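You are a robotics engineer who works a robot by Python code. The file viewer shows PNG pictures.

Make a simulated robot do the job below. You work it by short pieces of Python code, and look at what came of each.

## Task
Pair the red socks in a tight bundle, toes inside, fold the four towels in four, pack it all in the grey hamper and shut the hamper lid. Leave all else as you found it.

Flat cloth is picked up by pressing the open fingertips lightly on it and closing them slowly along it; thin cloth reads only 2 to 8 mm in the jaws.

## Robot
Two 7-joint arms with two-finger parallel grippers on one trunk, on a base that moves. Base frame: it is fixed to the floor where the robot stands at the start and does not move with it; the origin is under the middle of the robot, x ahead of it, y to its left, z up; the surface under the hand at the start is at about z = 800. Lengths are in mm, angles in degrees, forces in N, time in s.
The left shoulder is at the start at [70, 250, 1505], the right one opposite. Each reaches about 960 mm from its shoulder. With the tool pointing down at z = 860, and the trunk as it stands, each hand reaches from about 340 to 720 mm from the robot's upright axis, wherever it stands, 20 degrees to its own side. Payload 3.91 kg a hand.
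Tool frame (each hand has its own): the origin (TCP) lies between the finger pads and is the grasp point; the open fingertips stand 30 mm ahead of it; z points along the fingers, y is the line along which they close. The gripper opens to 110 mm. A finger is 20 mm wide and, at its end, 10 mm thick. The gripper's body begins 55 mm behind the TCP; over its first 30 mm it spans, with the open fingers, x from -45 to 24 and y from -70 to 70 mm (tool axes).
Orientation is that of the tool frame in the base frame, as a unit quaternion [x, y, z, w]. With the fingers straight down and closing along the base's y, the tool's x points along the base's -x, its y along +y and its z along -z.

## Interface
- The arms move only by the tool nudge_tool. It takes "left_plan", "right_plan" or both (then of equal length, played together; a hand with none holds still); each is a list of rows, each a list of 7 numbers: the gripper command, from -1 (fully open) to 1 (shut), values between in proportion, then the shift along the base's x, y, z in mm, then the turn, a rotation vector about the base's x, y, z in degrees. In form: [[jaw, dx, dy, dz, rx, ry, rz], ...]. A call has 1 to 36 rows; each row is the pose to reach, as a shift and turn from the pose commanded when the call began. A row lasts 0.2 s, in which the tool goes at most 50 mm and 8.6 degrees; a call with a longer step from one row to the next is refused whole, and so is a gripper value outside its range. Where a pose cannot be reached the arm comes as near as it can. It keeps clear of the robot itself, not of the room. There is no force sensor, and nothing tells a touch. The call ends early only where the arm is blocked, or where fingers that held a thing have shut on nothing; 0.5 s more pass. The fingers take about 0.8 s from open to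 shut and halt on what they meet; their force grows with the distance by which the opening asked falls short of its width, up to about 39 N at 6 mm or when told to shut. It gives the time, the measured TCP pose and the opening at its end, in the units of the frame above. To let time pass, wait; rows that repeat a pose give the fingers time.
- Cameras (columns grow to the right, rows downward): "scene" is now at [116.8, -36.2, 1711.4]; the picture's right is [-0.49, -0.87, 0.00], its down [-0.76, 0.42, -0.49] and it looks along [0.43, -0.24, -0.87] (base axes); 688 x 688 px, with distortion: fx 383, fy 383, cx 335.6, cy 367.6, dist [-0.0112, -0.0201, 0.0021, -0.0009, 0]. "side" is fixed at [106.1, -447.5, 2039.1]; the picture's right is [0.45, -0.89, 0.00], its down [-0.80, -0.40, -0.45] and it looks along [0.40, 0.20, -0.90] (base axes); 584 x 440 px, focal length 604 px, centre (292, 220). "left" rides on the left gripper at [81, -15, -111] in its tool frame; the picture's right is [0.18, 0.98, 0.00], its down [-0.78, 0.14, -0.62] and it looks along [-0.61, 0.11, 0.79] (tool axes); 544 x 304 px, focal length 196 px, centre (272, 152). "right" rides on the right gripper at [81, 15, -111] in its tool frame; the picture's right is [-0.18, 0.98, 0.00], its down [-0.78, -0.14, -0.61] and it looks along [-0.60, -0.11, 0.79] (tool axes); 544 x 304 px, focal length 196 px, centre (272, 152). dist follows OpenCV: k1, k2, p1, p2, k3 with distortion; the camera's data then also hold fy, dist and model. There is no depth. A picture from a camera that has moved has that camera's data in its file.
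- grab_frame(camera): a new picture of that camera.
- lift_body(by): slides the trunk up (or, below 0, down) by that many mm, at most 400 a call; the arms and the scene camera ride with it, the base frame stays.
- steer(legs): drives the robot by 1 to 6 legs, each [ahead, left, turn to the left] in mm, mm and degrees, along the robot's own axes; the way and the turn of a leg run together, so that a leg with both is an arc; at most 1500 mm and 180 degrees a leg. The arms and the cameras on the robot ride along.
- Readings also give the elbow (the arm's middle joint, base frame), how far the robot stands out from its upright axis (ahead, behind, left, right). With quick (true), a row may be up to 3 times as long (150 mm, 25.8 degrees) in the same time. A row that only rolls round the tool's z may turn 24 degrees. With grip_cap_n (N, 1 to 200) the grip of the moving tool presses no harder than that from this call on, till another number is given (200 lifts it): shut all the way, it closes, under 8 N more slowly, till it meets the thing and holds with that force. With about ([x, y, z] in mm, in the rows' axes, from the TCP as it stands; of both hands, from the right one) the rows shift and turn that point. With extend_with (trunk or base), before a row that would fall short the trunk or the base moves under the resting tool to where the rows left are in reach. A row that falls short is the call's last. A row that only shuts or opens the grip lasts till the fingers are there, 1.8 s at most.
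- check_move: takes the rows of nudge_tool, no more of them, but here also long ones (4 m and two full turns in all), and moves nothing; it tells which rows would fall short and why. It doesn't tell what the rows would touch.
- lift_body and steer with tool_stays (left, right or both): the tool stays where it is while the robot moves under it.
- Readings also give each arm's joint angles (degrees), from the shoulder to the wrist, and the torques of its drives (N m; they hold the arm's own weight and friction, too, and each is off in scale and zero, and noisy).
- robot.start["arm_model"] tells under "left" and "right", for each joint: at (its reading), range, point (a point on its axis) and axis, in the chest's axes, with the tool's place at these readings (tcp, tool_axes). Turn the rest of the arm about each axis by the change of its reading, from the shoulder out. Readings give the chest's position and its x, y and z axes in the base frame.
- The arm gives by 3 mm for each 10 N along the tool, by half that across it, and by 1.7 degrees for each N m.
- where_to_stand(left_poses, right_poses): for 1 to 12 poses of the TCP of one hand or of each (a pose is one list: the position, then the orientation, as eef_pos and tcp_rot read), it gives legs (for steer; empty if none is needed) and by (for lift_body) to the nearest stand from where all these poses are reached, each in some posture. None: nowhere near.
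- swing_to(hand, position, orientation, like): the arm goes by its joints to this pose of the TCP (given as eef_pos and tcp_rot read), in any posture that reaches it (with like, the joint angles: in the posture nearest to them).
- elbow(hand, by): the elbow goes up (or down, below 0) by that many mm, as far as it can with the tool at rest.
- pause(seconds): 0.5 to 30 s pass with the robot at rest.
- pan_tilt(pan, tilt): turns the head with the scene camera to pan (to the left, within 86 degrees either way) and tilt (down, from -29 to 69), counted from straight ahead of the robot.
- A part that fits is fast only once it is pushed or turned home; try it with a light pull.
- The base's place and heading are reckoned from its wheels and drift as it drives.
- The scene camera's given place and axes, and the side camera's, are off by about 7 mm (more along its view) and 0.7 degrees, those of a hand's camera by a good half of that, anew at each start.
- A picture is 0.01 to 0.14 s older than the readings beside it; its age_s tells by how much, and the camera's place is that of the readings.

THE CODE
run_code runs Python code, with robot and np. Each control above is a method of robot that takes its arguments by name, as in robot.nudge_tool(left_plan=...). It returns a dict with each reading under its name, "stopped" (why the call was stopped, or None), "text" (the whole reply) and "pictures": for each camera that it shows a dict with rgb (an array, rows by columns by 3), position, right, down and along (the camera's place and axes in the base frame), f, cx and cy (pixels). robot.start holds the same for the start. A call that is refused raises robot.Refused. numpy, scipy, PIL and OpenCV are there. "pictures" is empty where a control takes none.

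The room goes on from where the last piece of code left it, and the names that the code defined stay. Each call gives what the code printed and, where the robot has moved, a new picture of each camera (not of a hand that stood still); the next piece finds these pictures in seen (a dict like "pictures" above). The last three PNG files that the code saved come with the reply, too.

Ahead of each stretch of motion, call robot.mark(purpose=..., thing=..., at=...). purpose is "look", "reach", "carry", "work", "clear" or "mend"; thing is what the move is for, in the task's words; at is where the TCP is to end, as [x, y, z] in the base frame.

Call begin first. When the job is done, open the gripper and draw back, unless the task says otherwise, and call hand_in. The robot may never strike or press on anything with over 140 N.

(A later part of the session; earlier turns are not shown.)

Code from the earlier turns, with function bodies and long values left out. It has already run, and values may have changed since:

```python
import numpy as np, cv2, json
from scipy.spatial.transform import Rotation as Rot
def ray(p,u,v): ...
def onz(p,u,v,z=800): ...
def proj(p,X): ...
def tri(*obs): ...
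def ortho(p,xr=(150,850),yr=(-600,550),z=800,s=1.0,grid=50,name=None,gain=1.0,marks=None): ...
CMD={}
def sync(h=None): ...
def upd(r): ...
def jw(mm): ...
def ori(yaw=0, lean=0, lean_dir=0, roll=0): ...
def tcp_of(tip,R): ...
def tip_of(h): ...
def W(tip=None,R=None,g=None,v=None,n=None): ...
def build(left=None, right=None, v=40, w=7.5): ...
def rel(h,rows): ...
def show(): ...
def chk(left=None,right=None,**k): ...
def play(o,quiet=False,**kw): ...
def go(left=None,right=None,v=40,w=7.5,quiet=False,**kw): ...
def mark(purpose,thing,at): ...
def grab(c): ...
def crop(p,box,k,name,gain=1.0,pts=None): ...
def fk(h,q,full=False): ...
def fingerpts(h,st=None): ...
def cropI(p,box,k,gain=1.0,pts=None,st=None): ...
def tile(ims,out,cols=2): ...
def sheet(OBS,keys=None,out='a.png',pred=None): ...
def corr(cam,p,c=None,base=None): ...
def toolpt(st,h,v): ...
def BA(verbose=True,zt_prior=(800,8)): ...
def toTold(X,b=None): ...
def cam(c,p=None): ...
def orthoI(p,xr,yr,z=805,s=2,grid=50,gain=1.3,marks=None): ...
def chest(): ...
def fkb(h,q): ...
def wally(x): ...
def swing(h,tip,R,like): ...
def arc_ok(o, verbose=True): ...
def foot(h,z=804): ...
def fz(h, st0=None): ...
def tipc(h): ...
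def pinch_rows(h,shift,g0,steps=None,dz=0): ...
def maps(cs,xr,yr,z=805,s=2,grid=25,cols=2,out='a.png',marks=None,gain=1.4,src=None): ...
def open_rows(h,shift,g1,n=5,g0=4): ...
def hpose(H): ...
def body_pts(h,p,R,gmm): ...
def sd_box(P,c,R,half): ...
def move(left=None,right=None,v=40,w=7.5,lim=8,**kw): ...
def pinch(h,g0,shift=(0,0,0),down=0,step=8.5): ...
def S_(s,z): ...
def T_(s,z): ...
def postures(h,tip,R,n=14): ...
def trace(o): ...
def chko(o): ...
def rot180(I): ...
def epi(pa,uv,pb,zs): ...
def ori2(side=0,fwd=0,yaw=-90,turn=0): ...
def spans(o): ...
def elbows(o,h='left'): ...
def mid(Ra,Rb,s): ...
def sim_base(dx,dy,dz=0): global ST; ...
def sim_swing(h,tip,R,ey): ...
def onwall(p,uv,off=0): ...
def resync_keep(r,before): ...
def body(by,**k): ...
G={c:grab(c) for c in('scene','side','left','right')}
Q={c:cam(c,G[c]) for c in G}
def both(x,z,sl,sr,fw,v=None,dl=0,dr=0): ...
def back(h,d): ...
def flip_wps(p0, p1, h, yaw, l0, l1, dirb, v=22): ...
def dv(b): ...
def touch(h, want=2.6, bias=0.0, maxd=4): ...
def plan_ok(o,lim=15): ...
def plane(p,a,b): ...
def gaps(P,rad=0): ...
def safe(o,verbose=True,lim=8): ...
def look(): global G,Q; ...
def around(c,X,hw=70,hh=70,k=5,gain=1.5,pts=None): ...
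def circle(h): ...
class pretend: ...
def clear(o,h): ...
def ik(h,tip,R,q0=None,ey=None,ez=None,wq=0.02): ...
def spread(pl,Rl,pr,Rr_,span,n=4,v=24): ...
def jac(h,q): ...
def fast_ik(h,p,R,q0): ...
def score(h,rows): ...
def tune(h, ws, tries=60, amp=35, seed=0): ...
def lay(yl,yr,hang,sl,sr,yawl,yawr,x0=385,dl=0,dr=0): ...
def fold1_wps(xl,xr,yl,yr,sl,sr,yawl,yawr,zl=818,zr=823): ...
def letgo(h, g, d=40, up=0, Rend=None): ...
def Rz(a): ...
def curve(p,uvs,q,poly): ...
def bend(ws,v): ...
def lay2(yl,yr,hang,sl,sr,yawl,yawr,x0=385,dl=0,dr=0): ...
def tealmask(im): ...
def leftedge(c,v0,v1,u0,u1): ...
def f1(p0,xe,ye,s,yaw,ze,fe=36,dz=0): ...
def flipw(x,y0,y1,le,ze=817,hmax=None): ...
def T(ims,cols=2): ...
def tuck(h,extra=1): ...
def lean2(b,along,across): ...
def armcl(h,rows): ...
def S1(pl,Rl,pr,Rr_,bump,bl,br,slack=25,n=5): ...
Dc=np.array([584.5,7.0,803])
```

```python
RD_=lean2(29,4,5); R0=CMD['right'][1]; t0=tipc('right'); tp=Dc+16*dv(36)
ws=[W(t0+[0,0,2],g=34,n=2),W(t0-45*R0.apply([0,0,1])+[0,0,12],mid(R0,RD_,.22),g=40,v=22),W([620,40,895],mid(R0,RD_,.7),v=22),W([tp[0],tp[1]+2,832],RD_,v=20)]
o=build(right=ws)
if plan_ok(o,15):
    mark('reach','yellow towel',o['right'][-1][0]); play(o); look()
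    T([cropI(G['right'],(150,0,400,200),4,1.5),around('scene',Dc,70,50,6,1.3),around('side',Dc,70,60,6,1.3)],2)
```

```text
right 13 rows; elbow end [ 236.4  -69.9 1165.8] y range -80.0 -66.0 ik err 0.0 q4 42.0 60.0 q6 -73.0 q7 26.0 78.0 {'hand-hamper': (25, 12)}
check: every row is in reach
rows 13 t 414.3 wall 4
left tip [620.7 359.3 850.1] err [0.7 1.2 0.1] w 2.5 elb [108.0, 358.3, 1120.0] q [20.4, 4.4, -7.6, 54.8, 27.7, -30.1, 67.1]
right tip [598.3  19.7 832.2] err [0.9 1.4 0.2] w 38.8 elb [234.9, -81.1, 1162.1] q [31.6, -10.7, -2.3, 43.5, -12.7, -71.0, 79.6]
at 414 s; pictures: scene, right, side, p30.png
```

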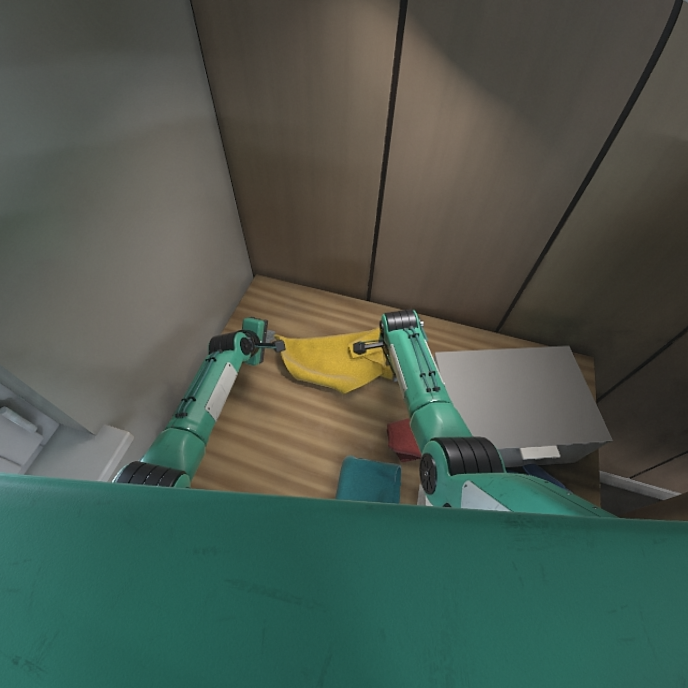

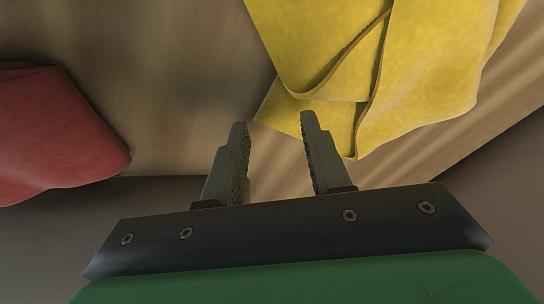

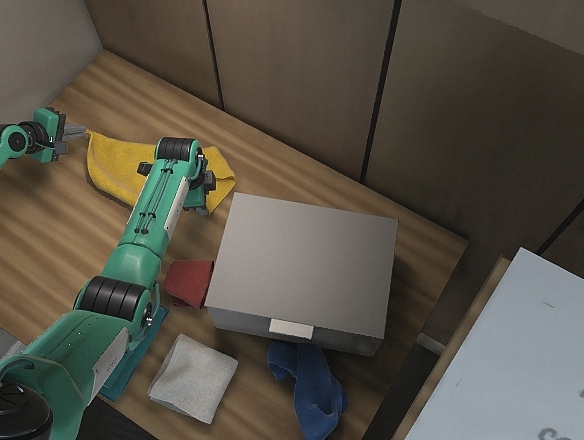

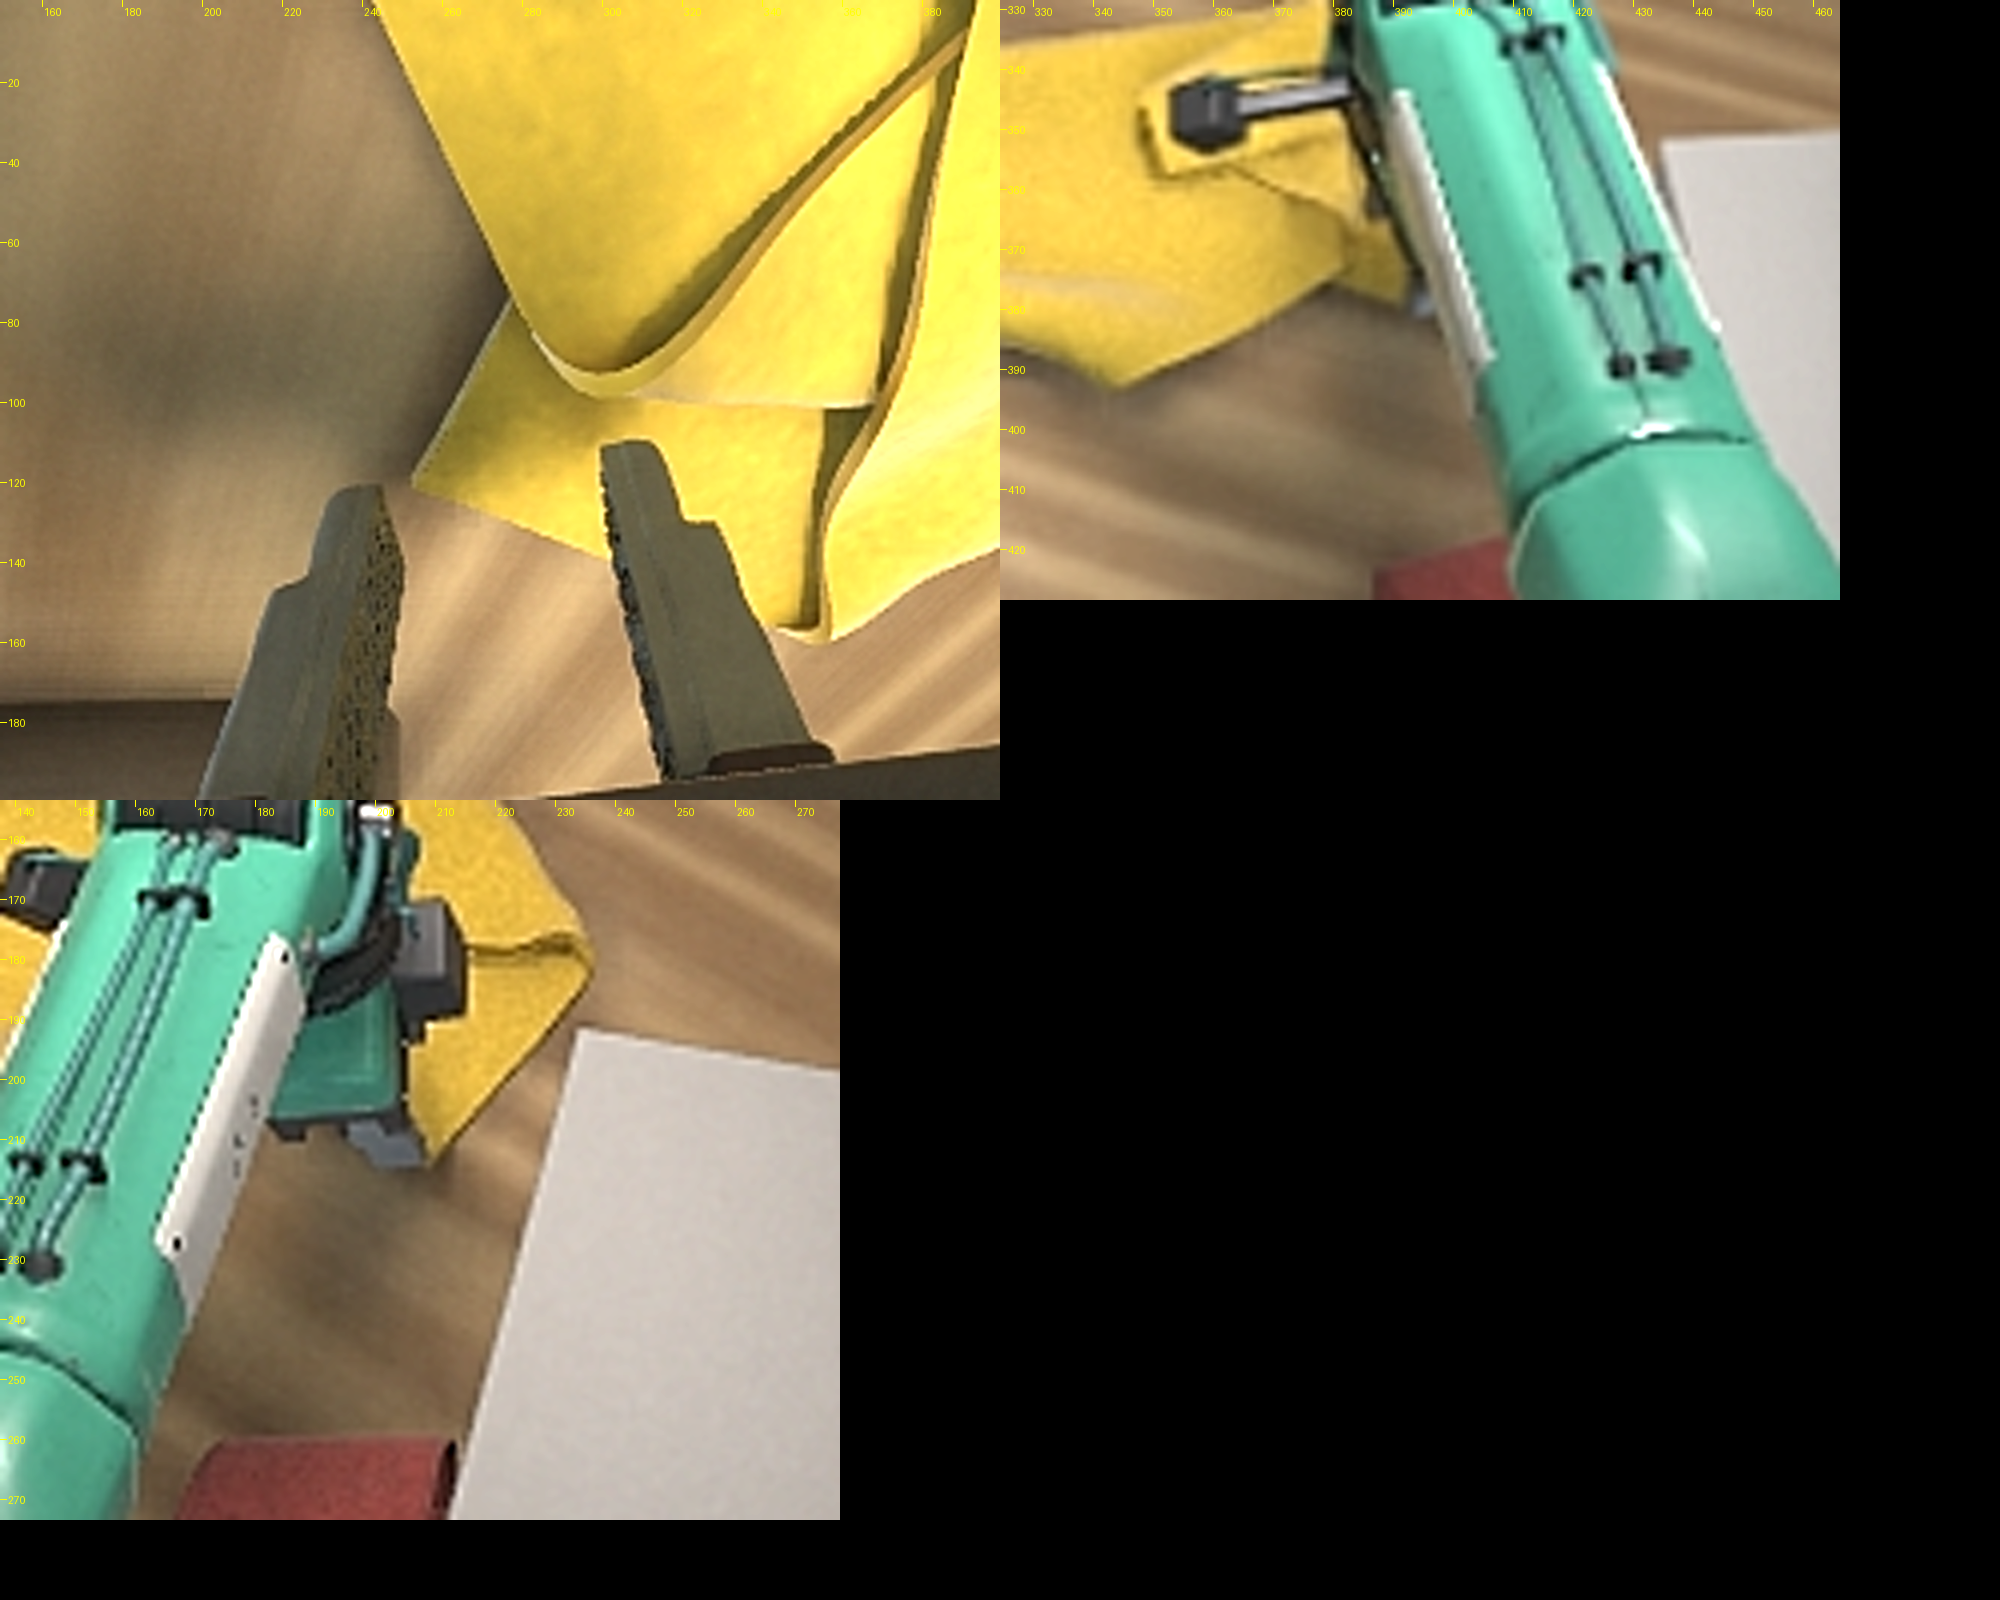

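```python
print(onz(Q['right'],252.5,120.5,804), onz(Q['right'],277,75,804), onz(Q['right'],300,139,804))
print(tri((Q['right'],298,98),(Q['scene'],382,373.5)), onz(Q['right'],330,101,808),onz(Q['right'],366,101,808))
```

```text
[586.2   2.8 804. ] [593.3  48.  804. ] [637.3  -4.9 804. ]
(array([608.2,  40.9, 802.1]), [10.1, 10.1]) [642.7  42.3 808. ] [673.   51.5 808. ]
at 414 s; pictures: none, as the robot has not moved
```

```python
tp=np.array([599.0,11.5,802.0])
mark('reach','yellow towel',tcp_of(tp,RD_))
if move(right=[W(tp+[0,0,9],v=14),W(tp,v=7)],lim=12):
    d,e=touch('right',bias=0.5); print(d,e)
    mark('work','yellow towel',tcp_of(tp+12*dv(29),RD_))
    play({'right':pinch('right',40,12*dv(29)+[0,0,-1.5],max(d,0),step=7)}); look()
    T([cropI(G['right'],(170,20,380,180),5,1.5)],1)
```

```text
right 3 rows; elbow end [ 256.4  -83.8 1175.5] y range -84.0 -83.0 ik err 0.0 q4 33.0 38.0 q6 -67.0 q7 80.0 81.0 {'hand-hamper': (18, 1), 'arm-hamper': (35, 2)}
rows 3 t 415.3 wall 1
left tip [619.4 359.2 850.5] err [-0.6  1.1  0.5] w 2.5 elb [108.0, 358.3, 1120.0] q [20.5, 4.4, -7.6, 54.7, 27.8, -30.1, 67.1]
right tip [599.8  11.7 805.3] err [0.7 0.3 3.3] w 38.8 elb [250.1, -85.1, 1171.0] q [33.9, -9.9, -1.8, 35.3, -12.4, -64.9, 80.2]
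-0.18714481561053153 2.7871448156105316
rows 6 t 416.6 wall 2
left tip [619.7 359.1 850.5] err [-0.3  1.   0.5] w 2.5 elb [108.9, 357.9, 1119.9] q [20.6, 4.4, -7.6, 54.5, 27.8, -30.0, 67.1]
right tip [611.8  18.  805.6] err [2.3 0.7 5.1] w 4.0 elb [272.9, -80.9, 1190.0] q [38.3, -10.1, -1.5, 27.7, -12.3, -61.9, 81.1]
at 417 s; pictures: scene, right, side, p31.png
```

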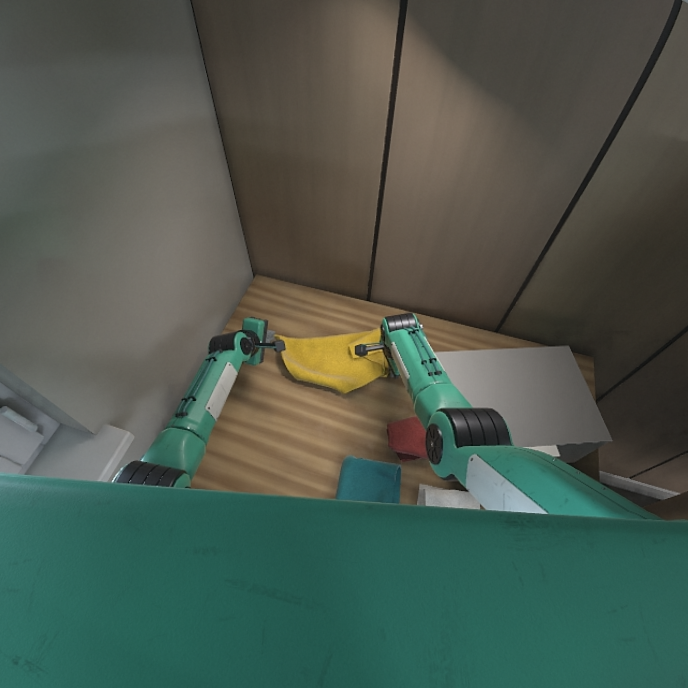

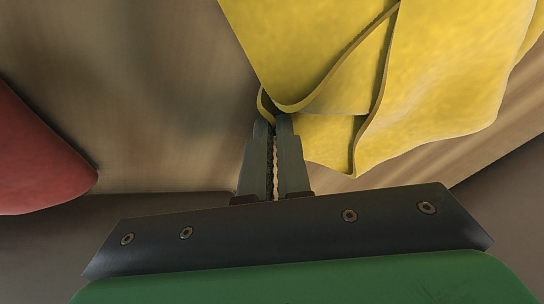

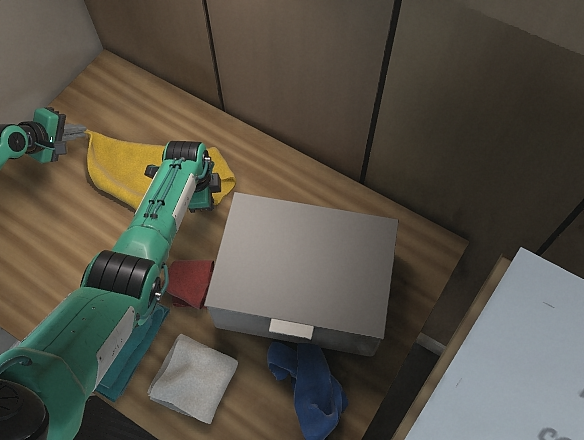

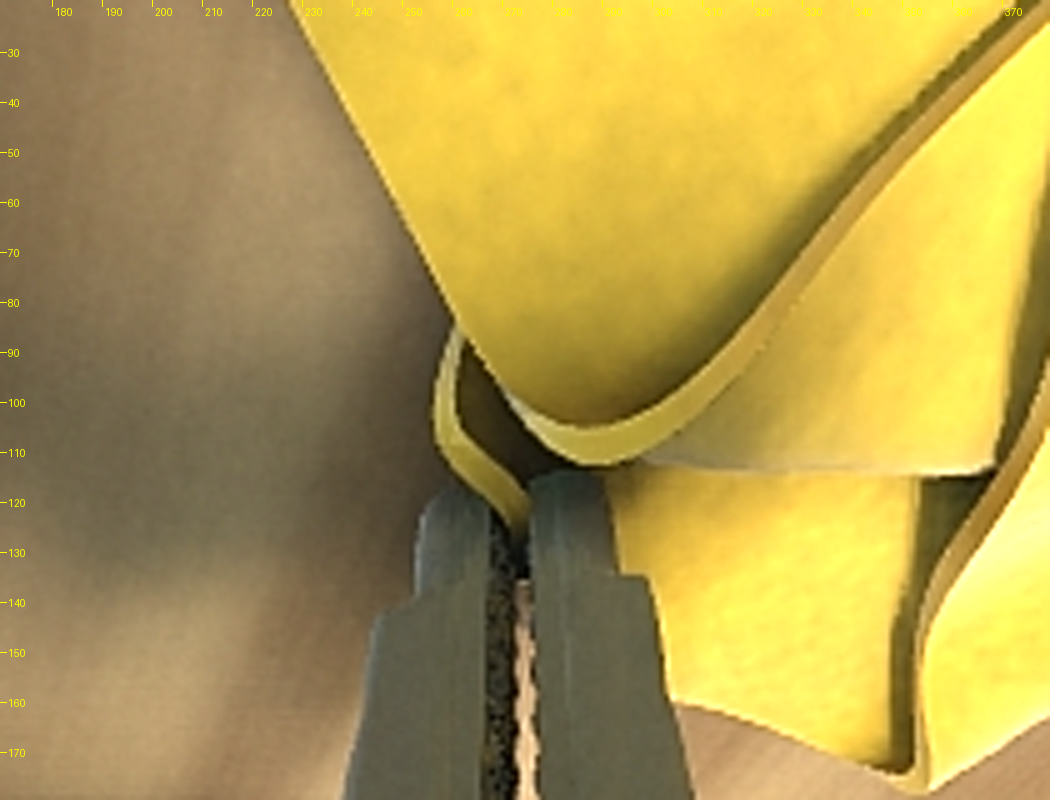

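```python
T([cropI(G['scene'],(325,322,400,385),14,1.15),cropI(G['side'],(110,130,200,205),12,1.15)],2)
cropI(G['right'],(200,0,544,190),4,1.1).save('r1.png')
```

```text
at 417 s; pictures: r1.png
```

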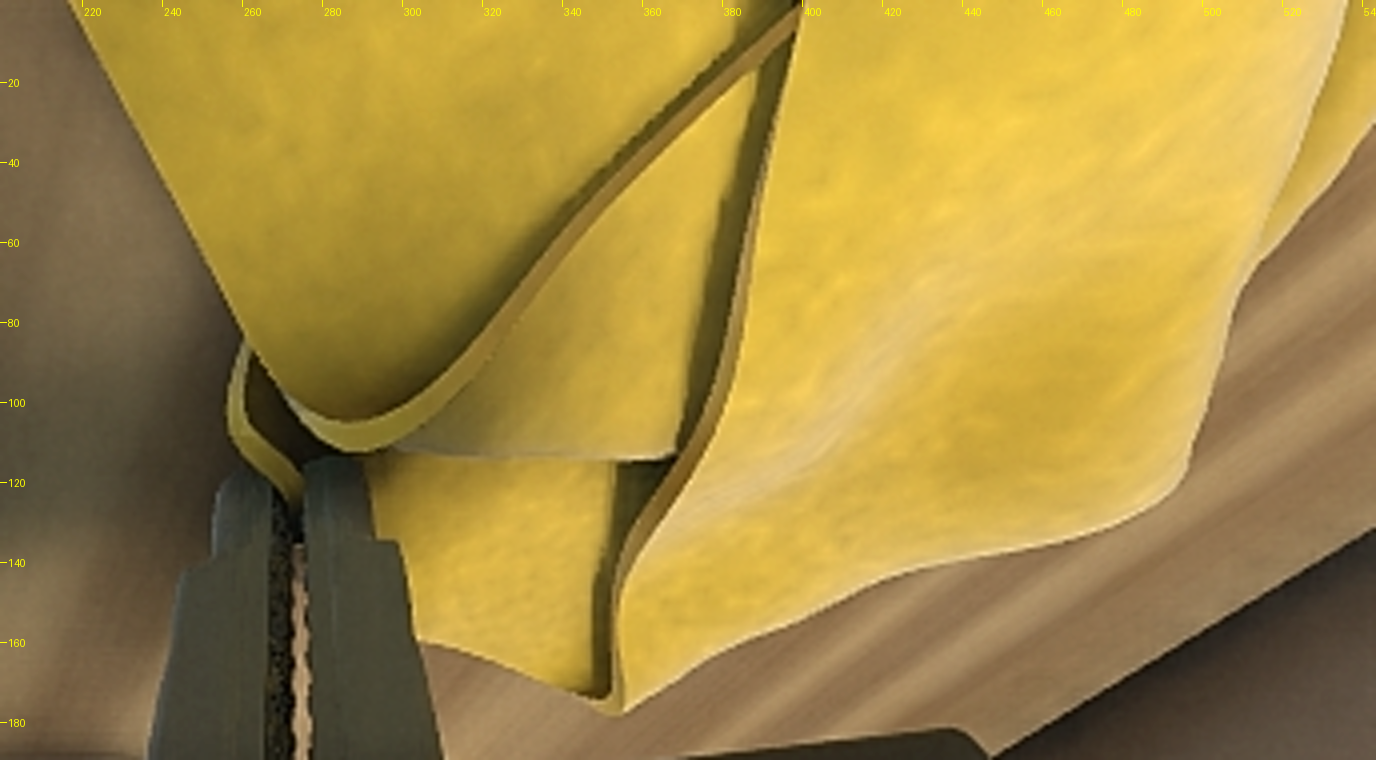

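```python
T([cropI(G['scene'],(330,322,395,380),14,1.15),cropI(G['side'],(120,135,195,200),12,1.15)],2)
```

```text
at 417 s; pictures: p33.png
```

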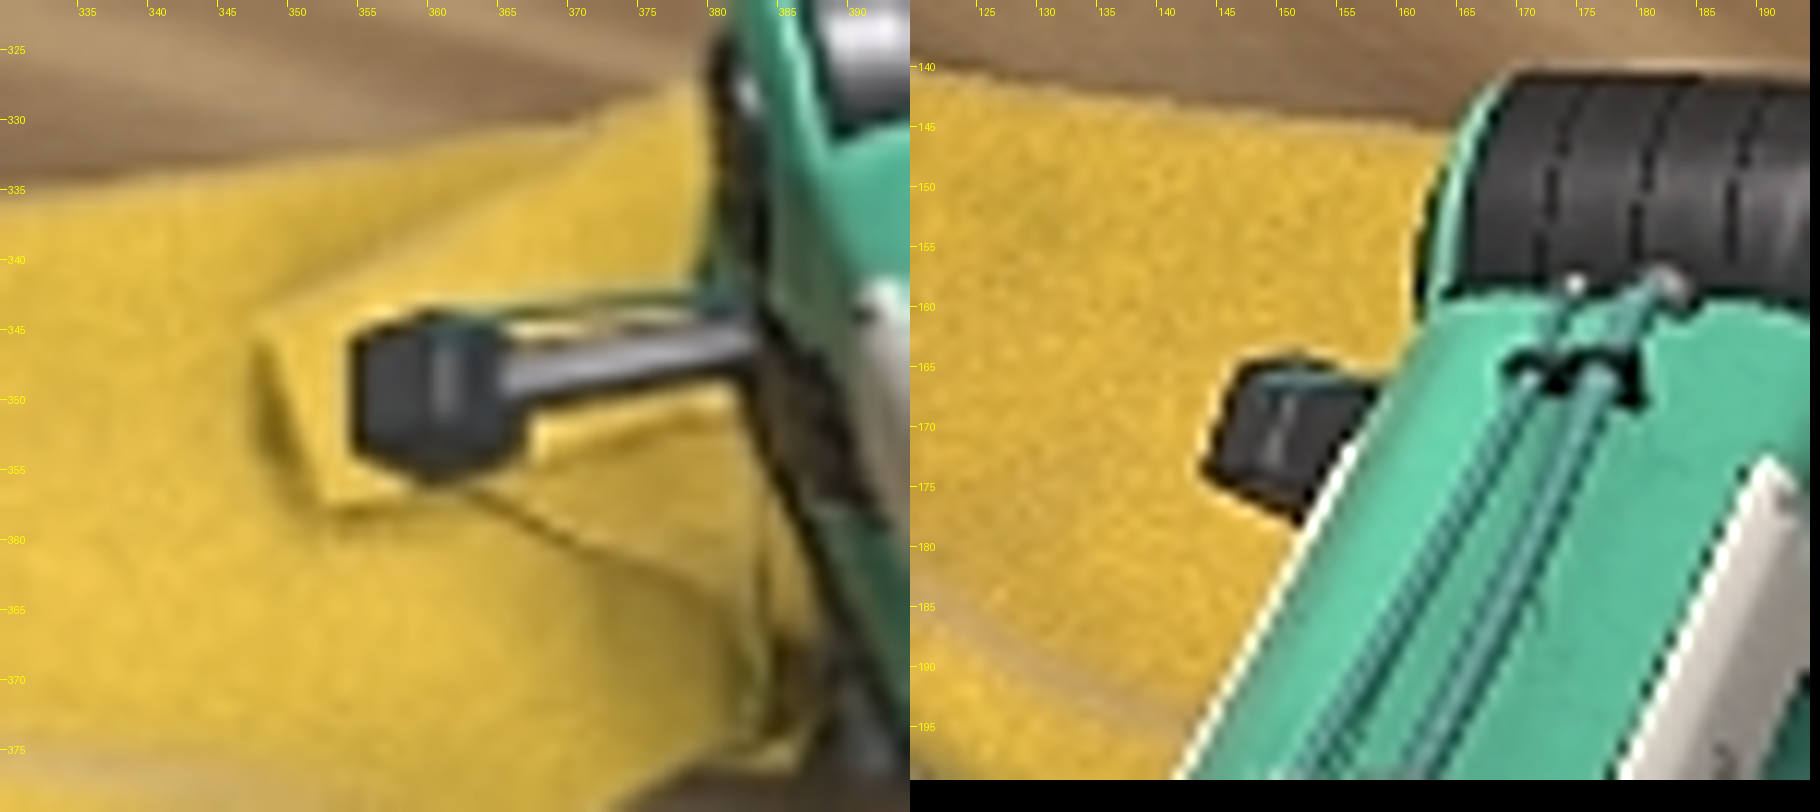

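```python
Cc=onz(Q['scene'],352,357.5,816); print(Cc,onz(Q['scene'],347.5,345,820),onz(Q['scene'],378,350.5,816))
sh=np.array([-105,55,0.]); tD=tipc('right'); tA=tipc('left')
from scipy.spatial.distance import cdist
def pose_gap(hl,hr):
    B={}
    for h,(tp,R,g,q0) in (('left',hl),('right',hr)):
        q,e,el=ik(h,np.array(tp,float),R,q0); pts=fkb(h,q)[2]; p=tcp_of(np.array(tp,float),R)
        arm=np.r_[np.linspace(pts[3],pts[5],9),[p-140*R.apply([0,0,1])]]; B[h]=(body_pts(h,p,R,g),arm)
        print(' ',h,q.round(),round(e,1),'hand',{k:round(v) for k,v in gaps(B[h][0]).items() if v<70},'arm',{k:round(v) for k,v in gaps(arm,55).items() if v<70})
    a,b=B['left'],B['right']; print('  gap',round(cdist(a[0],b[0]).min()-8),round(cdist(a[1],b[1]).min()-100),round(cdist(a[0],b[1]).min()-50),round(cdist(a[1],b[0]).min()-50))
for Rr_ in (ori(-61,30,80),ori(-50,32,70),ori(-30,30,75),ori(-61,36,65)):
    pose_gap((Cc+sh+14*dv(-25),lean2(-25,6,6),40,np.array([20,0,0,60,0,-60,-120.])),(tD+sh+[0,0,18],Rr_,0,None))
```

```text
[622.3 134.6 816. ] [658.5 154.5 820. ] [660.9  67.4 816. ]
  left [  29.  -13.   -4.   43.   -2.  -70. -113.] 0.0 hand {} arm {}
  right [ 15. -12.   6.  62.  17. -69.  60.] 0.0 hand {'hamper': 42} arm {'hamper': 30}
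  gap 42 122 115 62
  left [  29.  -13.   -4.   43.   -2.  -70. -113.] 0.0 hand {} arm {}
  right [ 12.  -9.   1.  65.  22. -63.  51.] 0.0 hand {'hamper': 34} arm {'hamper': 32}
  gap 48 126 121 80
  left [  29.  -13.   -4.   43.   -2.  -70. -113.] 0.0 hand {} arm {}
  right [ 14.  -6.  -5.  64.  24. -65.  36.] 0.0 hand {'hamper': 19} arm {'hamper': 33}
  gap 44 121 116 67
  left [  29.  -13.   -4.   43.   -2.  -70. -113.] 0.0 hand {} arm {}
  right [ 10. -10.   4.  67.  23. -60.  56.] 0.0 hand {'hamper': 46} arm {'hamper': 24}
  gap 60 135 130 81
at 417 s; pictures: none, as the robot has not moved
```

```python
Rr1=ori(-61,30,68); Rl0=CMD['left'][1]; Rl1=ori(80,40,-8)
Lw=[W(tA+sh*[.2,.35,0]+[0,0,-4],mid(Rl0,Rl1,.3),v=16),W(tA+sh*[.6,.75,0]+[0,0,-10],mid(Rl0,Rl1,.7),v=20),W(tA+sh+[0,-2,-16],Rl1,v=16)]
Rw=[W(tD+sh*[.2,.35,0]+[0,0,13],mid(RD_,Rr1,.2),v=16),W(tD+sh*[.6,.75,0]+[0,0,18],mid(RD_,Rr1,.6),v=20),W(tD+sh+[0,0,21],Rr1,v=16)]
o=build(Lw,Rw); print(spans(o).round())
if plan_ok(o,15):
    mark('work','yellow towel',o['right'][-1][0]); play(o); look()
    T([around('scene',Cc+sh,75,55,7,1.15),around('side',Cc+sh,80,60,6,1.15)],2)
```

```text
[343. 342. 342. 342. 341. 341. 340. 339.]
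left 8 rows; elbow end [  19.3  395.2 1100.1] y range 364.0 395.0 ik err 0.0 q4 55.0 70.0 q6 -39.0 q7 67.0 68.0 {}
right 8 rows; elbow end [ 109.9  -85.2 1108.7] y range -85.0 -79.0 ik err 0.0 q4 33.0 67.0 q6 -66.0 q7 60.0 79.0 {'hand-hamper': (23, 0), 'arm-hamper': (39, 7)}
check: every row is in reach
rows 8 t 420.0 wall 4
left tip [515.6 412.4 834.3] err [0.5 1.3 0.2] w 2.5 elb [16.1, 396.0, 1100.1] q [7.7, 11.7, -7.4, 71.5, 25.6, -39.1, 68.5]
right tip [504.   72.5 821.7] err [-0.6  0.4  0.3] w 3.7 elb [117.2, -143.0, 1098.1] q [11.2, -3.9, -9.4, 68.3, 23.2, -61.8, 70.7]
at 420 s; pictures: scene, right, left, side
```

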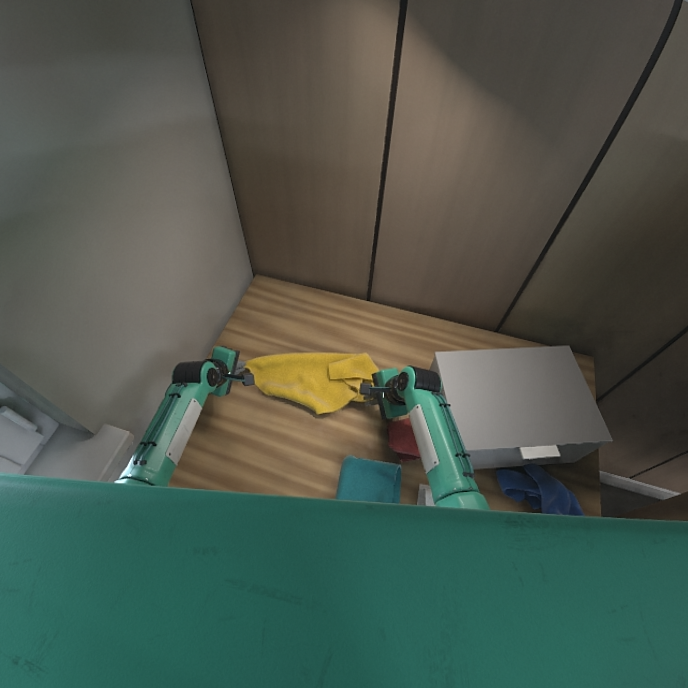

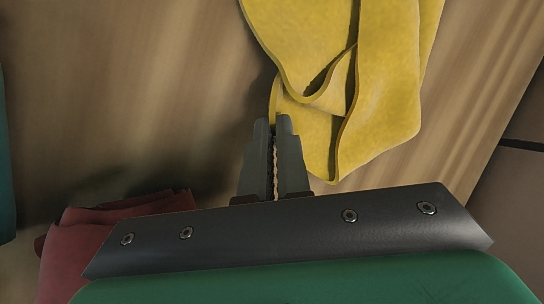

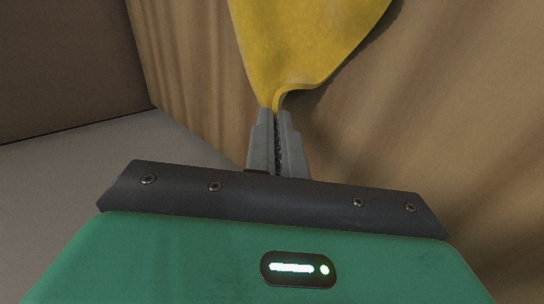

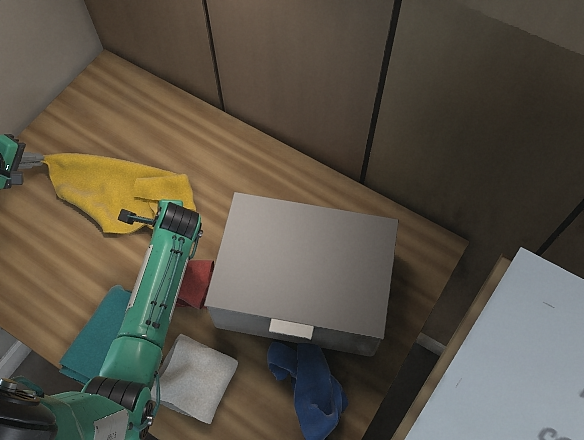

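```python
T([cropI(G['scene'],(305,345,385,410),12,1.15),cropI(G['side'],(110,160,190,225),12,1.15)],2)
```

```text
at 420 s; pictures: p35.png
```

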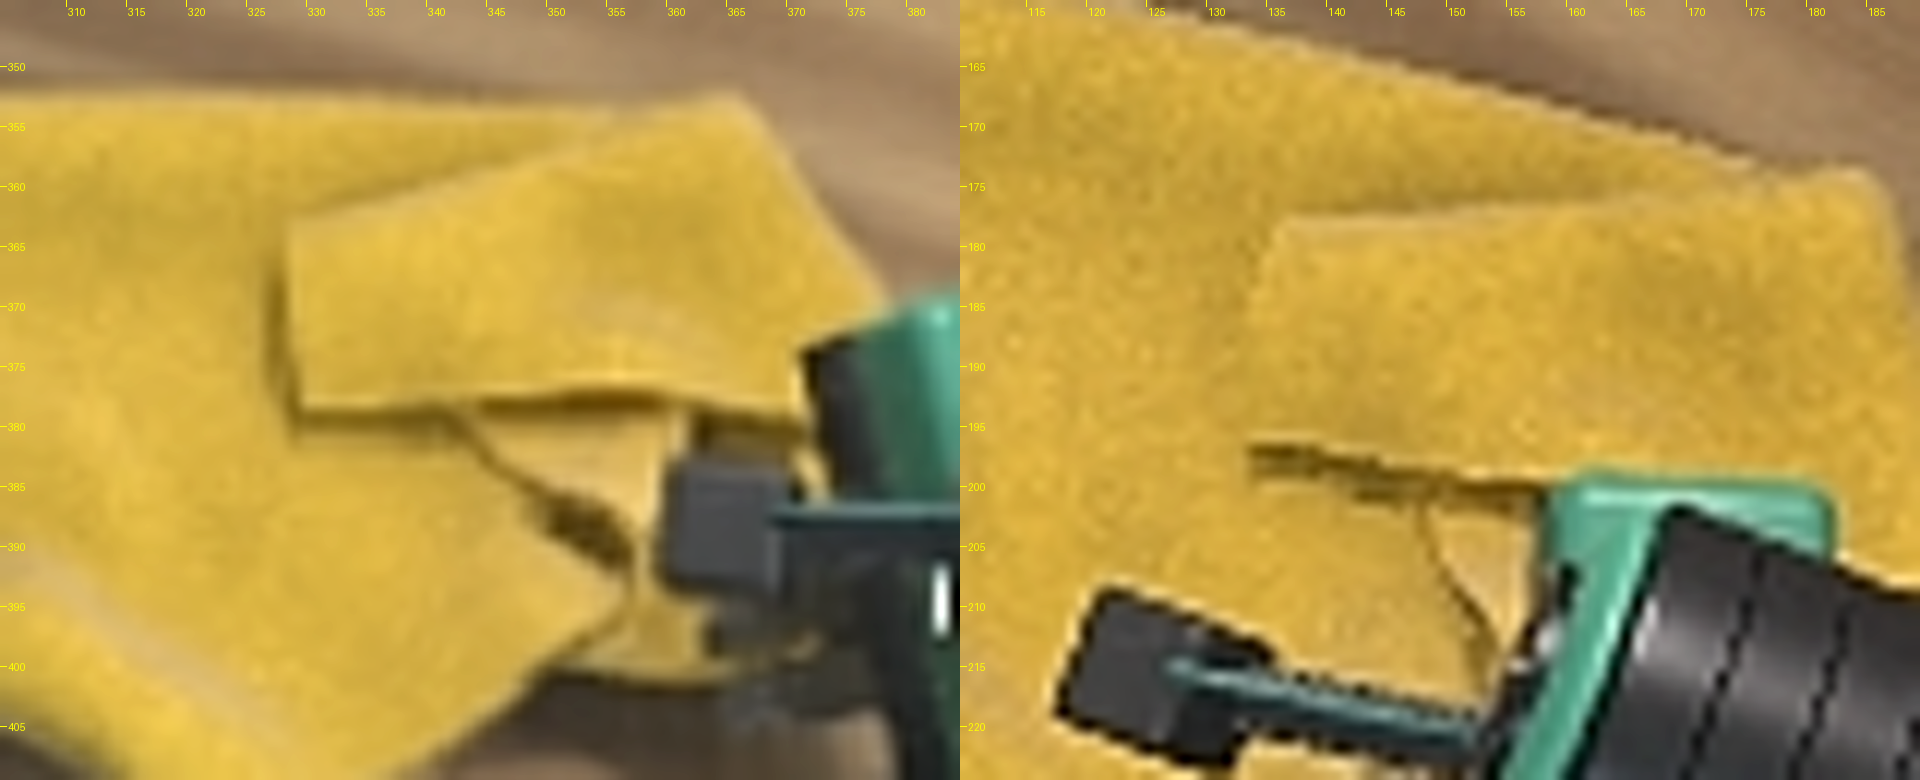

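```python
Cc,r=tri((Q['scene'],329.3,378.2),(Q['side'],133.3,196.2)); print(Cc,r)
print(tri((Q['scene'],328.5,363.3),(Q['side'],136.3,177.8)),tri((Q['scene'],342,378.8),(Q['side'],148,201)))
print(onz(Q['scene'],355,376.5,Cc[2]))
bC=-33; RC_=lean2(bC,7,5); tpC=Cc+12*dv(bC)
t0=tipc('left'); R0=CMD['left'][1]
def yawpath(y0,y1,s): return y0+(y1-y0)*s
ws=[W(t0+[0,0,3],g=26,n=2),W(t0-40*R0.apply([0,0,1])+[0,-3,14],ori(62,36,-8),g=36,v=22),W([490,375,900],ori(15,26,-10)),W([500,320,905],ori(-35,17,-20)),W([512,255,890],ori(-85,11,-45)),W([tpC[0],tpC[1]+3,850],RC_)]
o=build(left=ws,w=8.2); print(plan_ok(o,15))
```

```text
[544.2 181.8 813.6] [1.2, 1.2]
(array([580.2, 192.1, 831.7]), [0.1, 0.1]) (array([551.6, 148.1, 808.1]), [2.2, 2.2])
[565.1 115.7 813.6]
left 27 rows; elbow end [ 241.7  369.9 1212.8] y range 370.0 508.0 ik err 0.0 q4 44.0 86.0 q6 -67.0 q7 -95.0 68.0 {'arm-wall': (25, 14), 'upper-wall': (15, 14), 'elbow-wall': (0, 14)}
hands gap 43
NOT SAFE
False
at 420 s; pictures: none, as the robot has not moved
```

```python
bC=-30; RC_=lean2(bC,7,5); tpC=Cc+12*dv(bC)
def opt(h,ws,free,tries=120,amp=25,pamp=25,seed=0,extra=None):
    # perturb the free waypoints' orientation and place; ends stay
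    rng=np.random.default_rng(seed); n=len(free); best=None; bx=np.zeros((2,6))
    def mk(x):
        out=list(ws)
        for j,i in enumerate(free):
            s=(j+1)/(n+1); d=x[0]*np.sin(np.pi*s)+x[1]*np.sin(2*np.pi*s)*.5
            out[i]=dict(ws[i],R=Rot.from_rotvec(np.radians(d[:3]))*ws[i]['R'],tip=ws[i]['tip']+d[3:]*[1,1,0]+[0,0,max(0,d[5])])
        return out
    sc=np.array([amp]*3+[pamp]*3)
    for k in range(tries):
        x=bx*0 if k==0 else (rng.normal(0,.6,(2,6))*sc*[[1],[0]] if k<tries/3 else bx+rng.normal(0,.22,(2,6))*sc)
        rows=build(**{h:mk(x)},w=8.2)[h]; s=armcl(h,rows)
        c=-min(s['cl'],40)*1.5-min(s['ce'],65)*1.5+s['sw']*.6+s['err']*5+np.linalg.norm(x[:,:3])*.25+np.linalg.norm(x[:,3:])*.15+max(0,s['jm']-15)*2+len(rows)*.7
        if best is None or c<best[0]: best=(c,s,len(rows)); bx=x
    print(bx.round(),best[1:]); return mk(bx)
ws=[W(t0+[0,0,3],g=26,n=2),W(t0-40*R0.apply([0,0,1])+[0,-3,14],ori(72,38,-8),g=36,v=22),W([485,350,895],ori(35,30,-5)),W([495,290,900],ori(-20,22,-5)),W([520,230,885],ori(-75,13,-20)),W([tpC[0],tpC[1]+3,856],RC_)]
ws2=opt('left',ws,[2,3,4],tries=150)
o=build(left=ws2,w=8.2); print(plan_ok(o,15))
```

```text
[[ 46.  -3.  27.   8.   5. -11.]
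 [ 11. -40.  12.  -1.  -5.   1.]] ({'cl': 46, 'ce': 75, 'err': np.float64(0.1), 'jm': np.float64(12.7), 'q6': 39, 'tot': 675, 'sw': 6, 'el': array([ 189.,  285., 1162.]), 'q': array([  33.,   -7.,  -21.,   46.,   13.,  -74., -109.])}, 38)
left 38 rows; elbow end [ 189.2  284.9 1162. ] y range 248.0 416.0 ik err 0.0 q4 40.0 86.0 q6 -92.0 q7 -109.0 96.0 {}
hands gap -9
NOT SAFE
False
at 420 s; pictures: none, as the robot has not moved
```

```python
def lean3(b,along,across):
    v=along*dv(b)+across*dv(b-90); return ori(b+90,np.linalg.norm(v),np.degrees(np.arctan2(v[1],v[0])))
for b,al,ac in((-30,7,5),(-30,7,10),(-40,7,6),(-48,7,6),(-48,10,8),(-55,10,6)):
    print(b,al,ac); pose_gap((Cc+[0,0,-2]+22*dv(b),lean3(b,al,ac),40,None),(tipc('right'),CMD['right'][1],0,None))
```

```text
-30 7 5
  left [ 39. -10. -21.  27.  14. -62.  69.] 0.0 hand {} arm {}
  right [ 12.  -4.  -9.  67.  24. -62.  70.] 0.0 hand {'hamper': 49} arm {'hamper': 39}
  gap 8 116 58 70
-30 7 10
  left [ 42. -10. -18.  21.  18. -61.  64.] 0.0 hand {} arm {}
  right [ 12.  -4.  -9.  67.  24. -62.  70.] 0.0 hand {'hamper': 49} arm {'hamper': 39}
  gap 13 131 68 82
-40 7 6
  left [ 41. -11. -21.  23.  16. -62.  58.] 0.0 hand {} arm {}
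  right [ 12.  -4.  -9.  67.  24. -62.  70.] 0.0 hand {'hamper': 49} arm {'hamper': 39}
  gap 21 118 54 71
-48 7 6
  left [ 42. -11. -22.  21.  17. -62.  49.] 0.0 hand {} arm {}
  right [ 12.  -4.  -9.  67.  24. -62.  70.] 0.0 hand {'hamper': 49} arm {'hamper': 39}
  gap 21 117 54 70
-48 10 8
  left [ 41. -10. -20.  23.  21. -62.  46.] 0.0 hand {} arm {}
  right [ 12.  -4.  -9.  67.  24. -62.  70.] 0.0 hand {'hamper': 49} arm {'hamper': 39}
  gap 24 126 61 78
-55 10 6
  left [ 41. -10. -22.  24.  20. -63.  41.] 0.0 hand {} arm {}
  right [ 12.  -4.  -9.  67.  24. -62.  70.] 0.0 hand {'hamper': 49} arm {'hamper': 39}
  gap 20 120 61 74
at 420 s; pictures: none, as the robot has not moved
```

```python
for Rr_ in (ori(-61,38,50),ori(-75,36,52),ori(-85,36,45),ori(-50,40,50),ori(-70,42,45)):
    pose_gap((Cc+[0,0,-2]+22*dv(-40),lean3(-40,8,2),36,None),(tipc('right')+[0,0,3],Rr_,0,None))
```

```text
left [ 37. -10. -24.  31.  13. -62.  61.] 0.0 hand {} arm {}
  right [  6.  -4.  -9.  72.  23. -48.  67.] 0.0 hand {'hamper': 58} arm {'hamper': 43}
  gap 0 125 65 69
  left [ 37. -10. -24.  31.  13. -62.  61.] 0.0 hand {} arm {}
  right [  6.  -8.  -5.  72.  20. -52.  78.] 0.0 hand {'hamper': 61} arm {'hamper': 45}
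  gap 12 121 61 67
  left [ 37. -10. -24.  31.  13. -62.  61.] 0.0 hand {} arm {}
  right [  5. -11.  -1.  73.  13. -49.  86.] 0.0 hand {'hamper': 57} arm {'hamper': 56}
  gap 3 118 61 57
  left [ 37. -10. -24.  31.  13. -62.  61.] 0.0 hand {} arm {}
  right [  6.  -1. -13.  72.  27. -45.  58.] 0.0 hand {'hamper': 44} arm {'hamper': 37}
  gap 1 130 69 67
  left [ 37. -10. -24.  31.  13. -62.  61.] 0.0 hand {} arm {}
  right [  3.  -6.  -6.  73.  22. -42.  71.] 0.0 hand {'hamper': 67} arm {'hamper': 42}
  gap 6 133 73 80
at 420 s; pictures: none, as the robot has not moved
```

```python
res=[]
for b in(-35,-42,-50):
  Rl_=lean3(b,8,3); Pl=np.r_[body_pts('left',tcp_of(Cc+[0,0,-2]+22*dv(b),Rl_),Rl_,0),body_pts('left',tcp_of(Cc+[0,0,30]+12*dv(b),Rl_),Rl_,36)]
  for yaw in(-110,-90,-75,-61,-45):
    for l in(30,36,42):
      for ld in(60,75,90,105):
        R=ori(yaw,l,ld); p=tcp_of(tipc('right')+[0,0,8],R); Pr=body_pts('right',p,R,0)
        hm=min(gaps(Pr)['hamper'],gaps(np.array([p-k*R.apply([0,0,1]) for k in(140,180,220)]),55)['hamper'])
        res.append((round(cdist(Pl,Pr).min()-8),round(hm),b,yaw,l,ld))
res.sort(key=lambda r:-min(r[0],r[1]*1.3)); print(res[:12])
```

```text
[(25, 20, -50, -45, 36, 75), (24, 35, -50, -61, 36, 60), (25, 18, -50, -75, 42, 60), (30, 18, -50, -61, 42, 60), (23, 18, -35, -75, 42, 60), (22, 18, -42, -75, 42, 60), (22, 20, -50, -61, 36, 75), (19, 20, -35, -61, 36, 75), (19, 14, -50, -110, 30, 90), (18, 18, -35, -90, 42, 60), (18, 20, -42, -61, 36, 75), (18, 22, -50, -45, 30, 90)]
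at 420 s; pictures: none, as the robot has not moved
```

```python
bC=-42; RC_=lean3(bC,8,6); tpC=Cc+12*dv(bC)
ws=[W(t0+[0,0,3],g=26,n=2),W(t0-38*R0.apply([0,0,1])+[0,-3,14],mid(R0,RC_,.15),g=36,v=22),W([500,335,885],mid(R0,RC_,.5),v=34),W([535,235,878],mid(R0,RC_,.85),v=34),W([tpC[0]-2,tpC[1]+5,850],RC_,v=22)]
o=build(left=ws)
if plan_ok(o,10):
    mark('reach','yellow towel',o['left'][-1][0]); play(o); look()
    T([cropI(G['left'],(170,0,390,190),5,1.3),around('scene',Cc,60,50,7,1.15)],2)
```

```text
left 13 rows; elbow end [ 198.4  304.5 1167.9] y range 305.0 425.0 ik err 0.0 q4 44.0 82.0 q6 -77.0 q7 61.0 69.0 {}
hands gap 14
check: every row is in reach
rows 13 t 423.3 wall 3
left tip [551.9 178.8 850.3] err [0.9 0.  0.4] w 34.4 elb [194.0, 304.1, 1164.0] q [33.7, -4.0, -27.7, 46.1, 21.5, -74.0, 60.7]
right tip [504.   72.1 821.9] err [-0.6 -0.1  0.4] w 3.7 elb [116.0, -143.0, 1098.1] q [11.0, -3.9, -9.4, 68.6, 23.1, -61.9, 70.8]
at 423 s; pictures: scene, left, side
```

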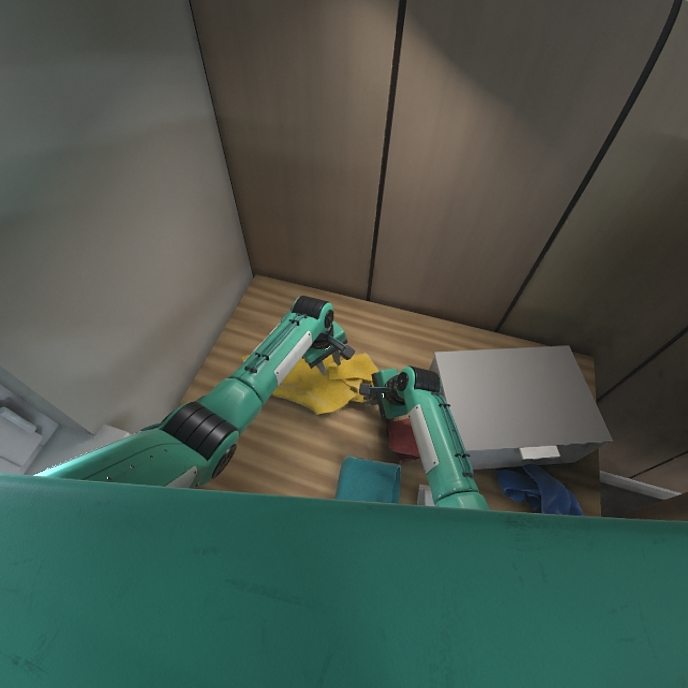

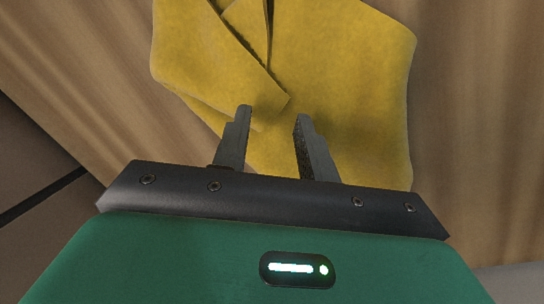

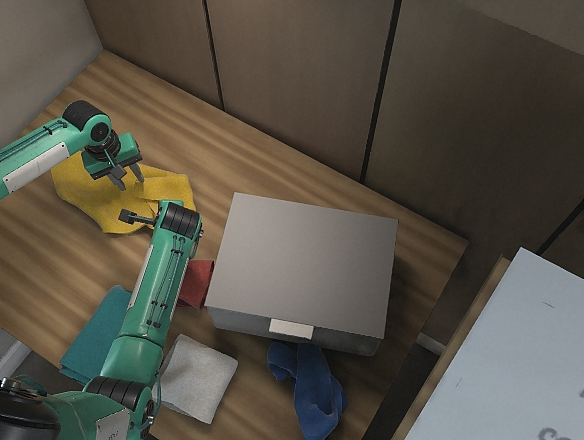

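```python
cropI(G['left'],(200,20,340,150),8,1.35).save('c1.png')
print(tri((Q['left'],290,97),(Q['scene'],329.3,378.2),(Q['side'],133.3,196.2)), onz(Q['left'],290,97,814))
```

```text
(array([539.2, 177.9, 822.6]), [2.4, 3.0, 1.6]) [538.4 178.4 814. ]
at 423 s; pictures: c1.png
```

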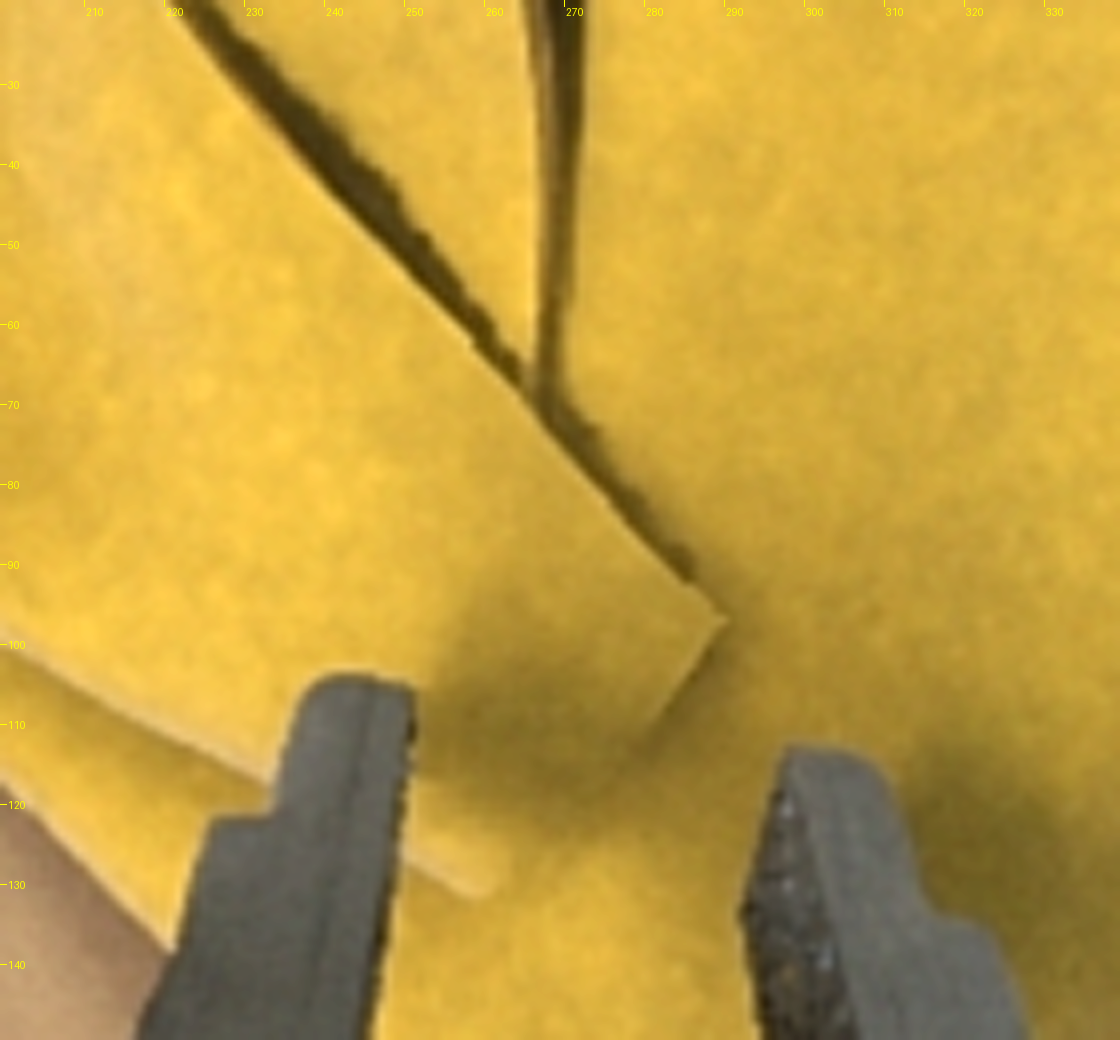

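```python
Cc=np.array([538.5,178.3,814]); tp=Cc+13*dv(-33); tp[2]=811
mark('reach','yellow towel',tcp_of(tp,RC_))
if move(left=[W(tp+[0,1,12],v=16),W(tp,v=7)],lim=8):
    print(touch('left')); look(); cropI(G['left'],(200,40,340,170),8,1.35).save('c2.png')
```

```text
left 4 rows; elbow end [ 213.1  286.6 1179.3] y range 287.0 297.0 ik err 0.0 q4 33.0 40.0 q6 -70.0 q7 58.0 60.0 {}
hands gap 11
rows 4 t 425.0 wall 2
left tip [549.5 171.5 811.4] err [0.2 0.4 0.4] w 34.4 elb [207.1, 288.0, 1175.2] q [35.8, -6.5, -27.4, 34.8, 21.4, -66.0, 58.3]
right tip [503.8  72.1 821.8] err [-0.8 -0.   0.4] w 3.7 elb [116.0, -143.0, 1098.1] q [11.1, -3.9, -9.4, 68.6, 23.1, -61.9, 70.8]
(2.2442325903663005, np.float64(0.35576740963369957))
at 425 s; pictures: scene, left, side, c2.png
```

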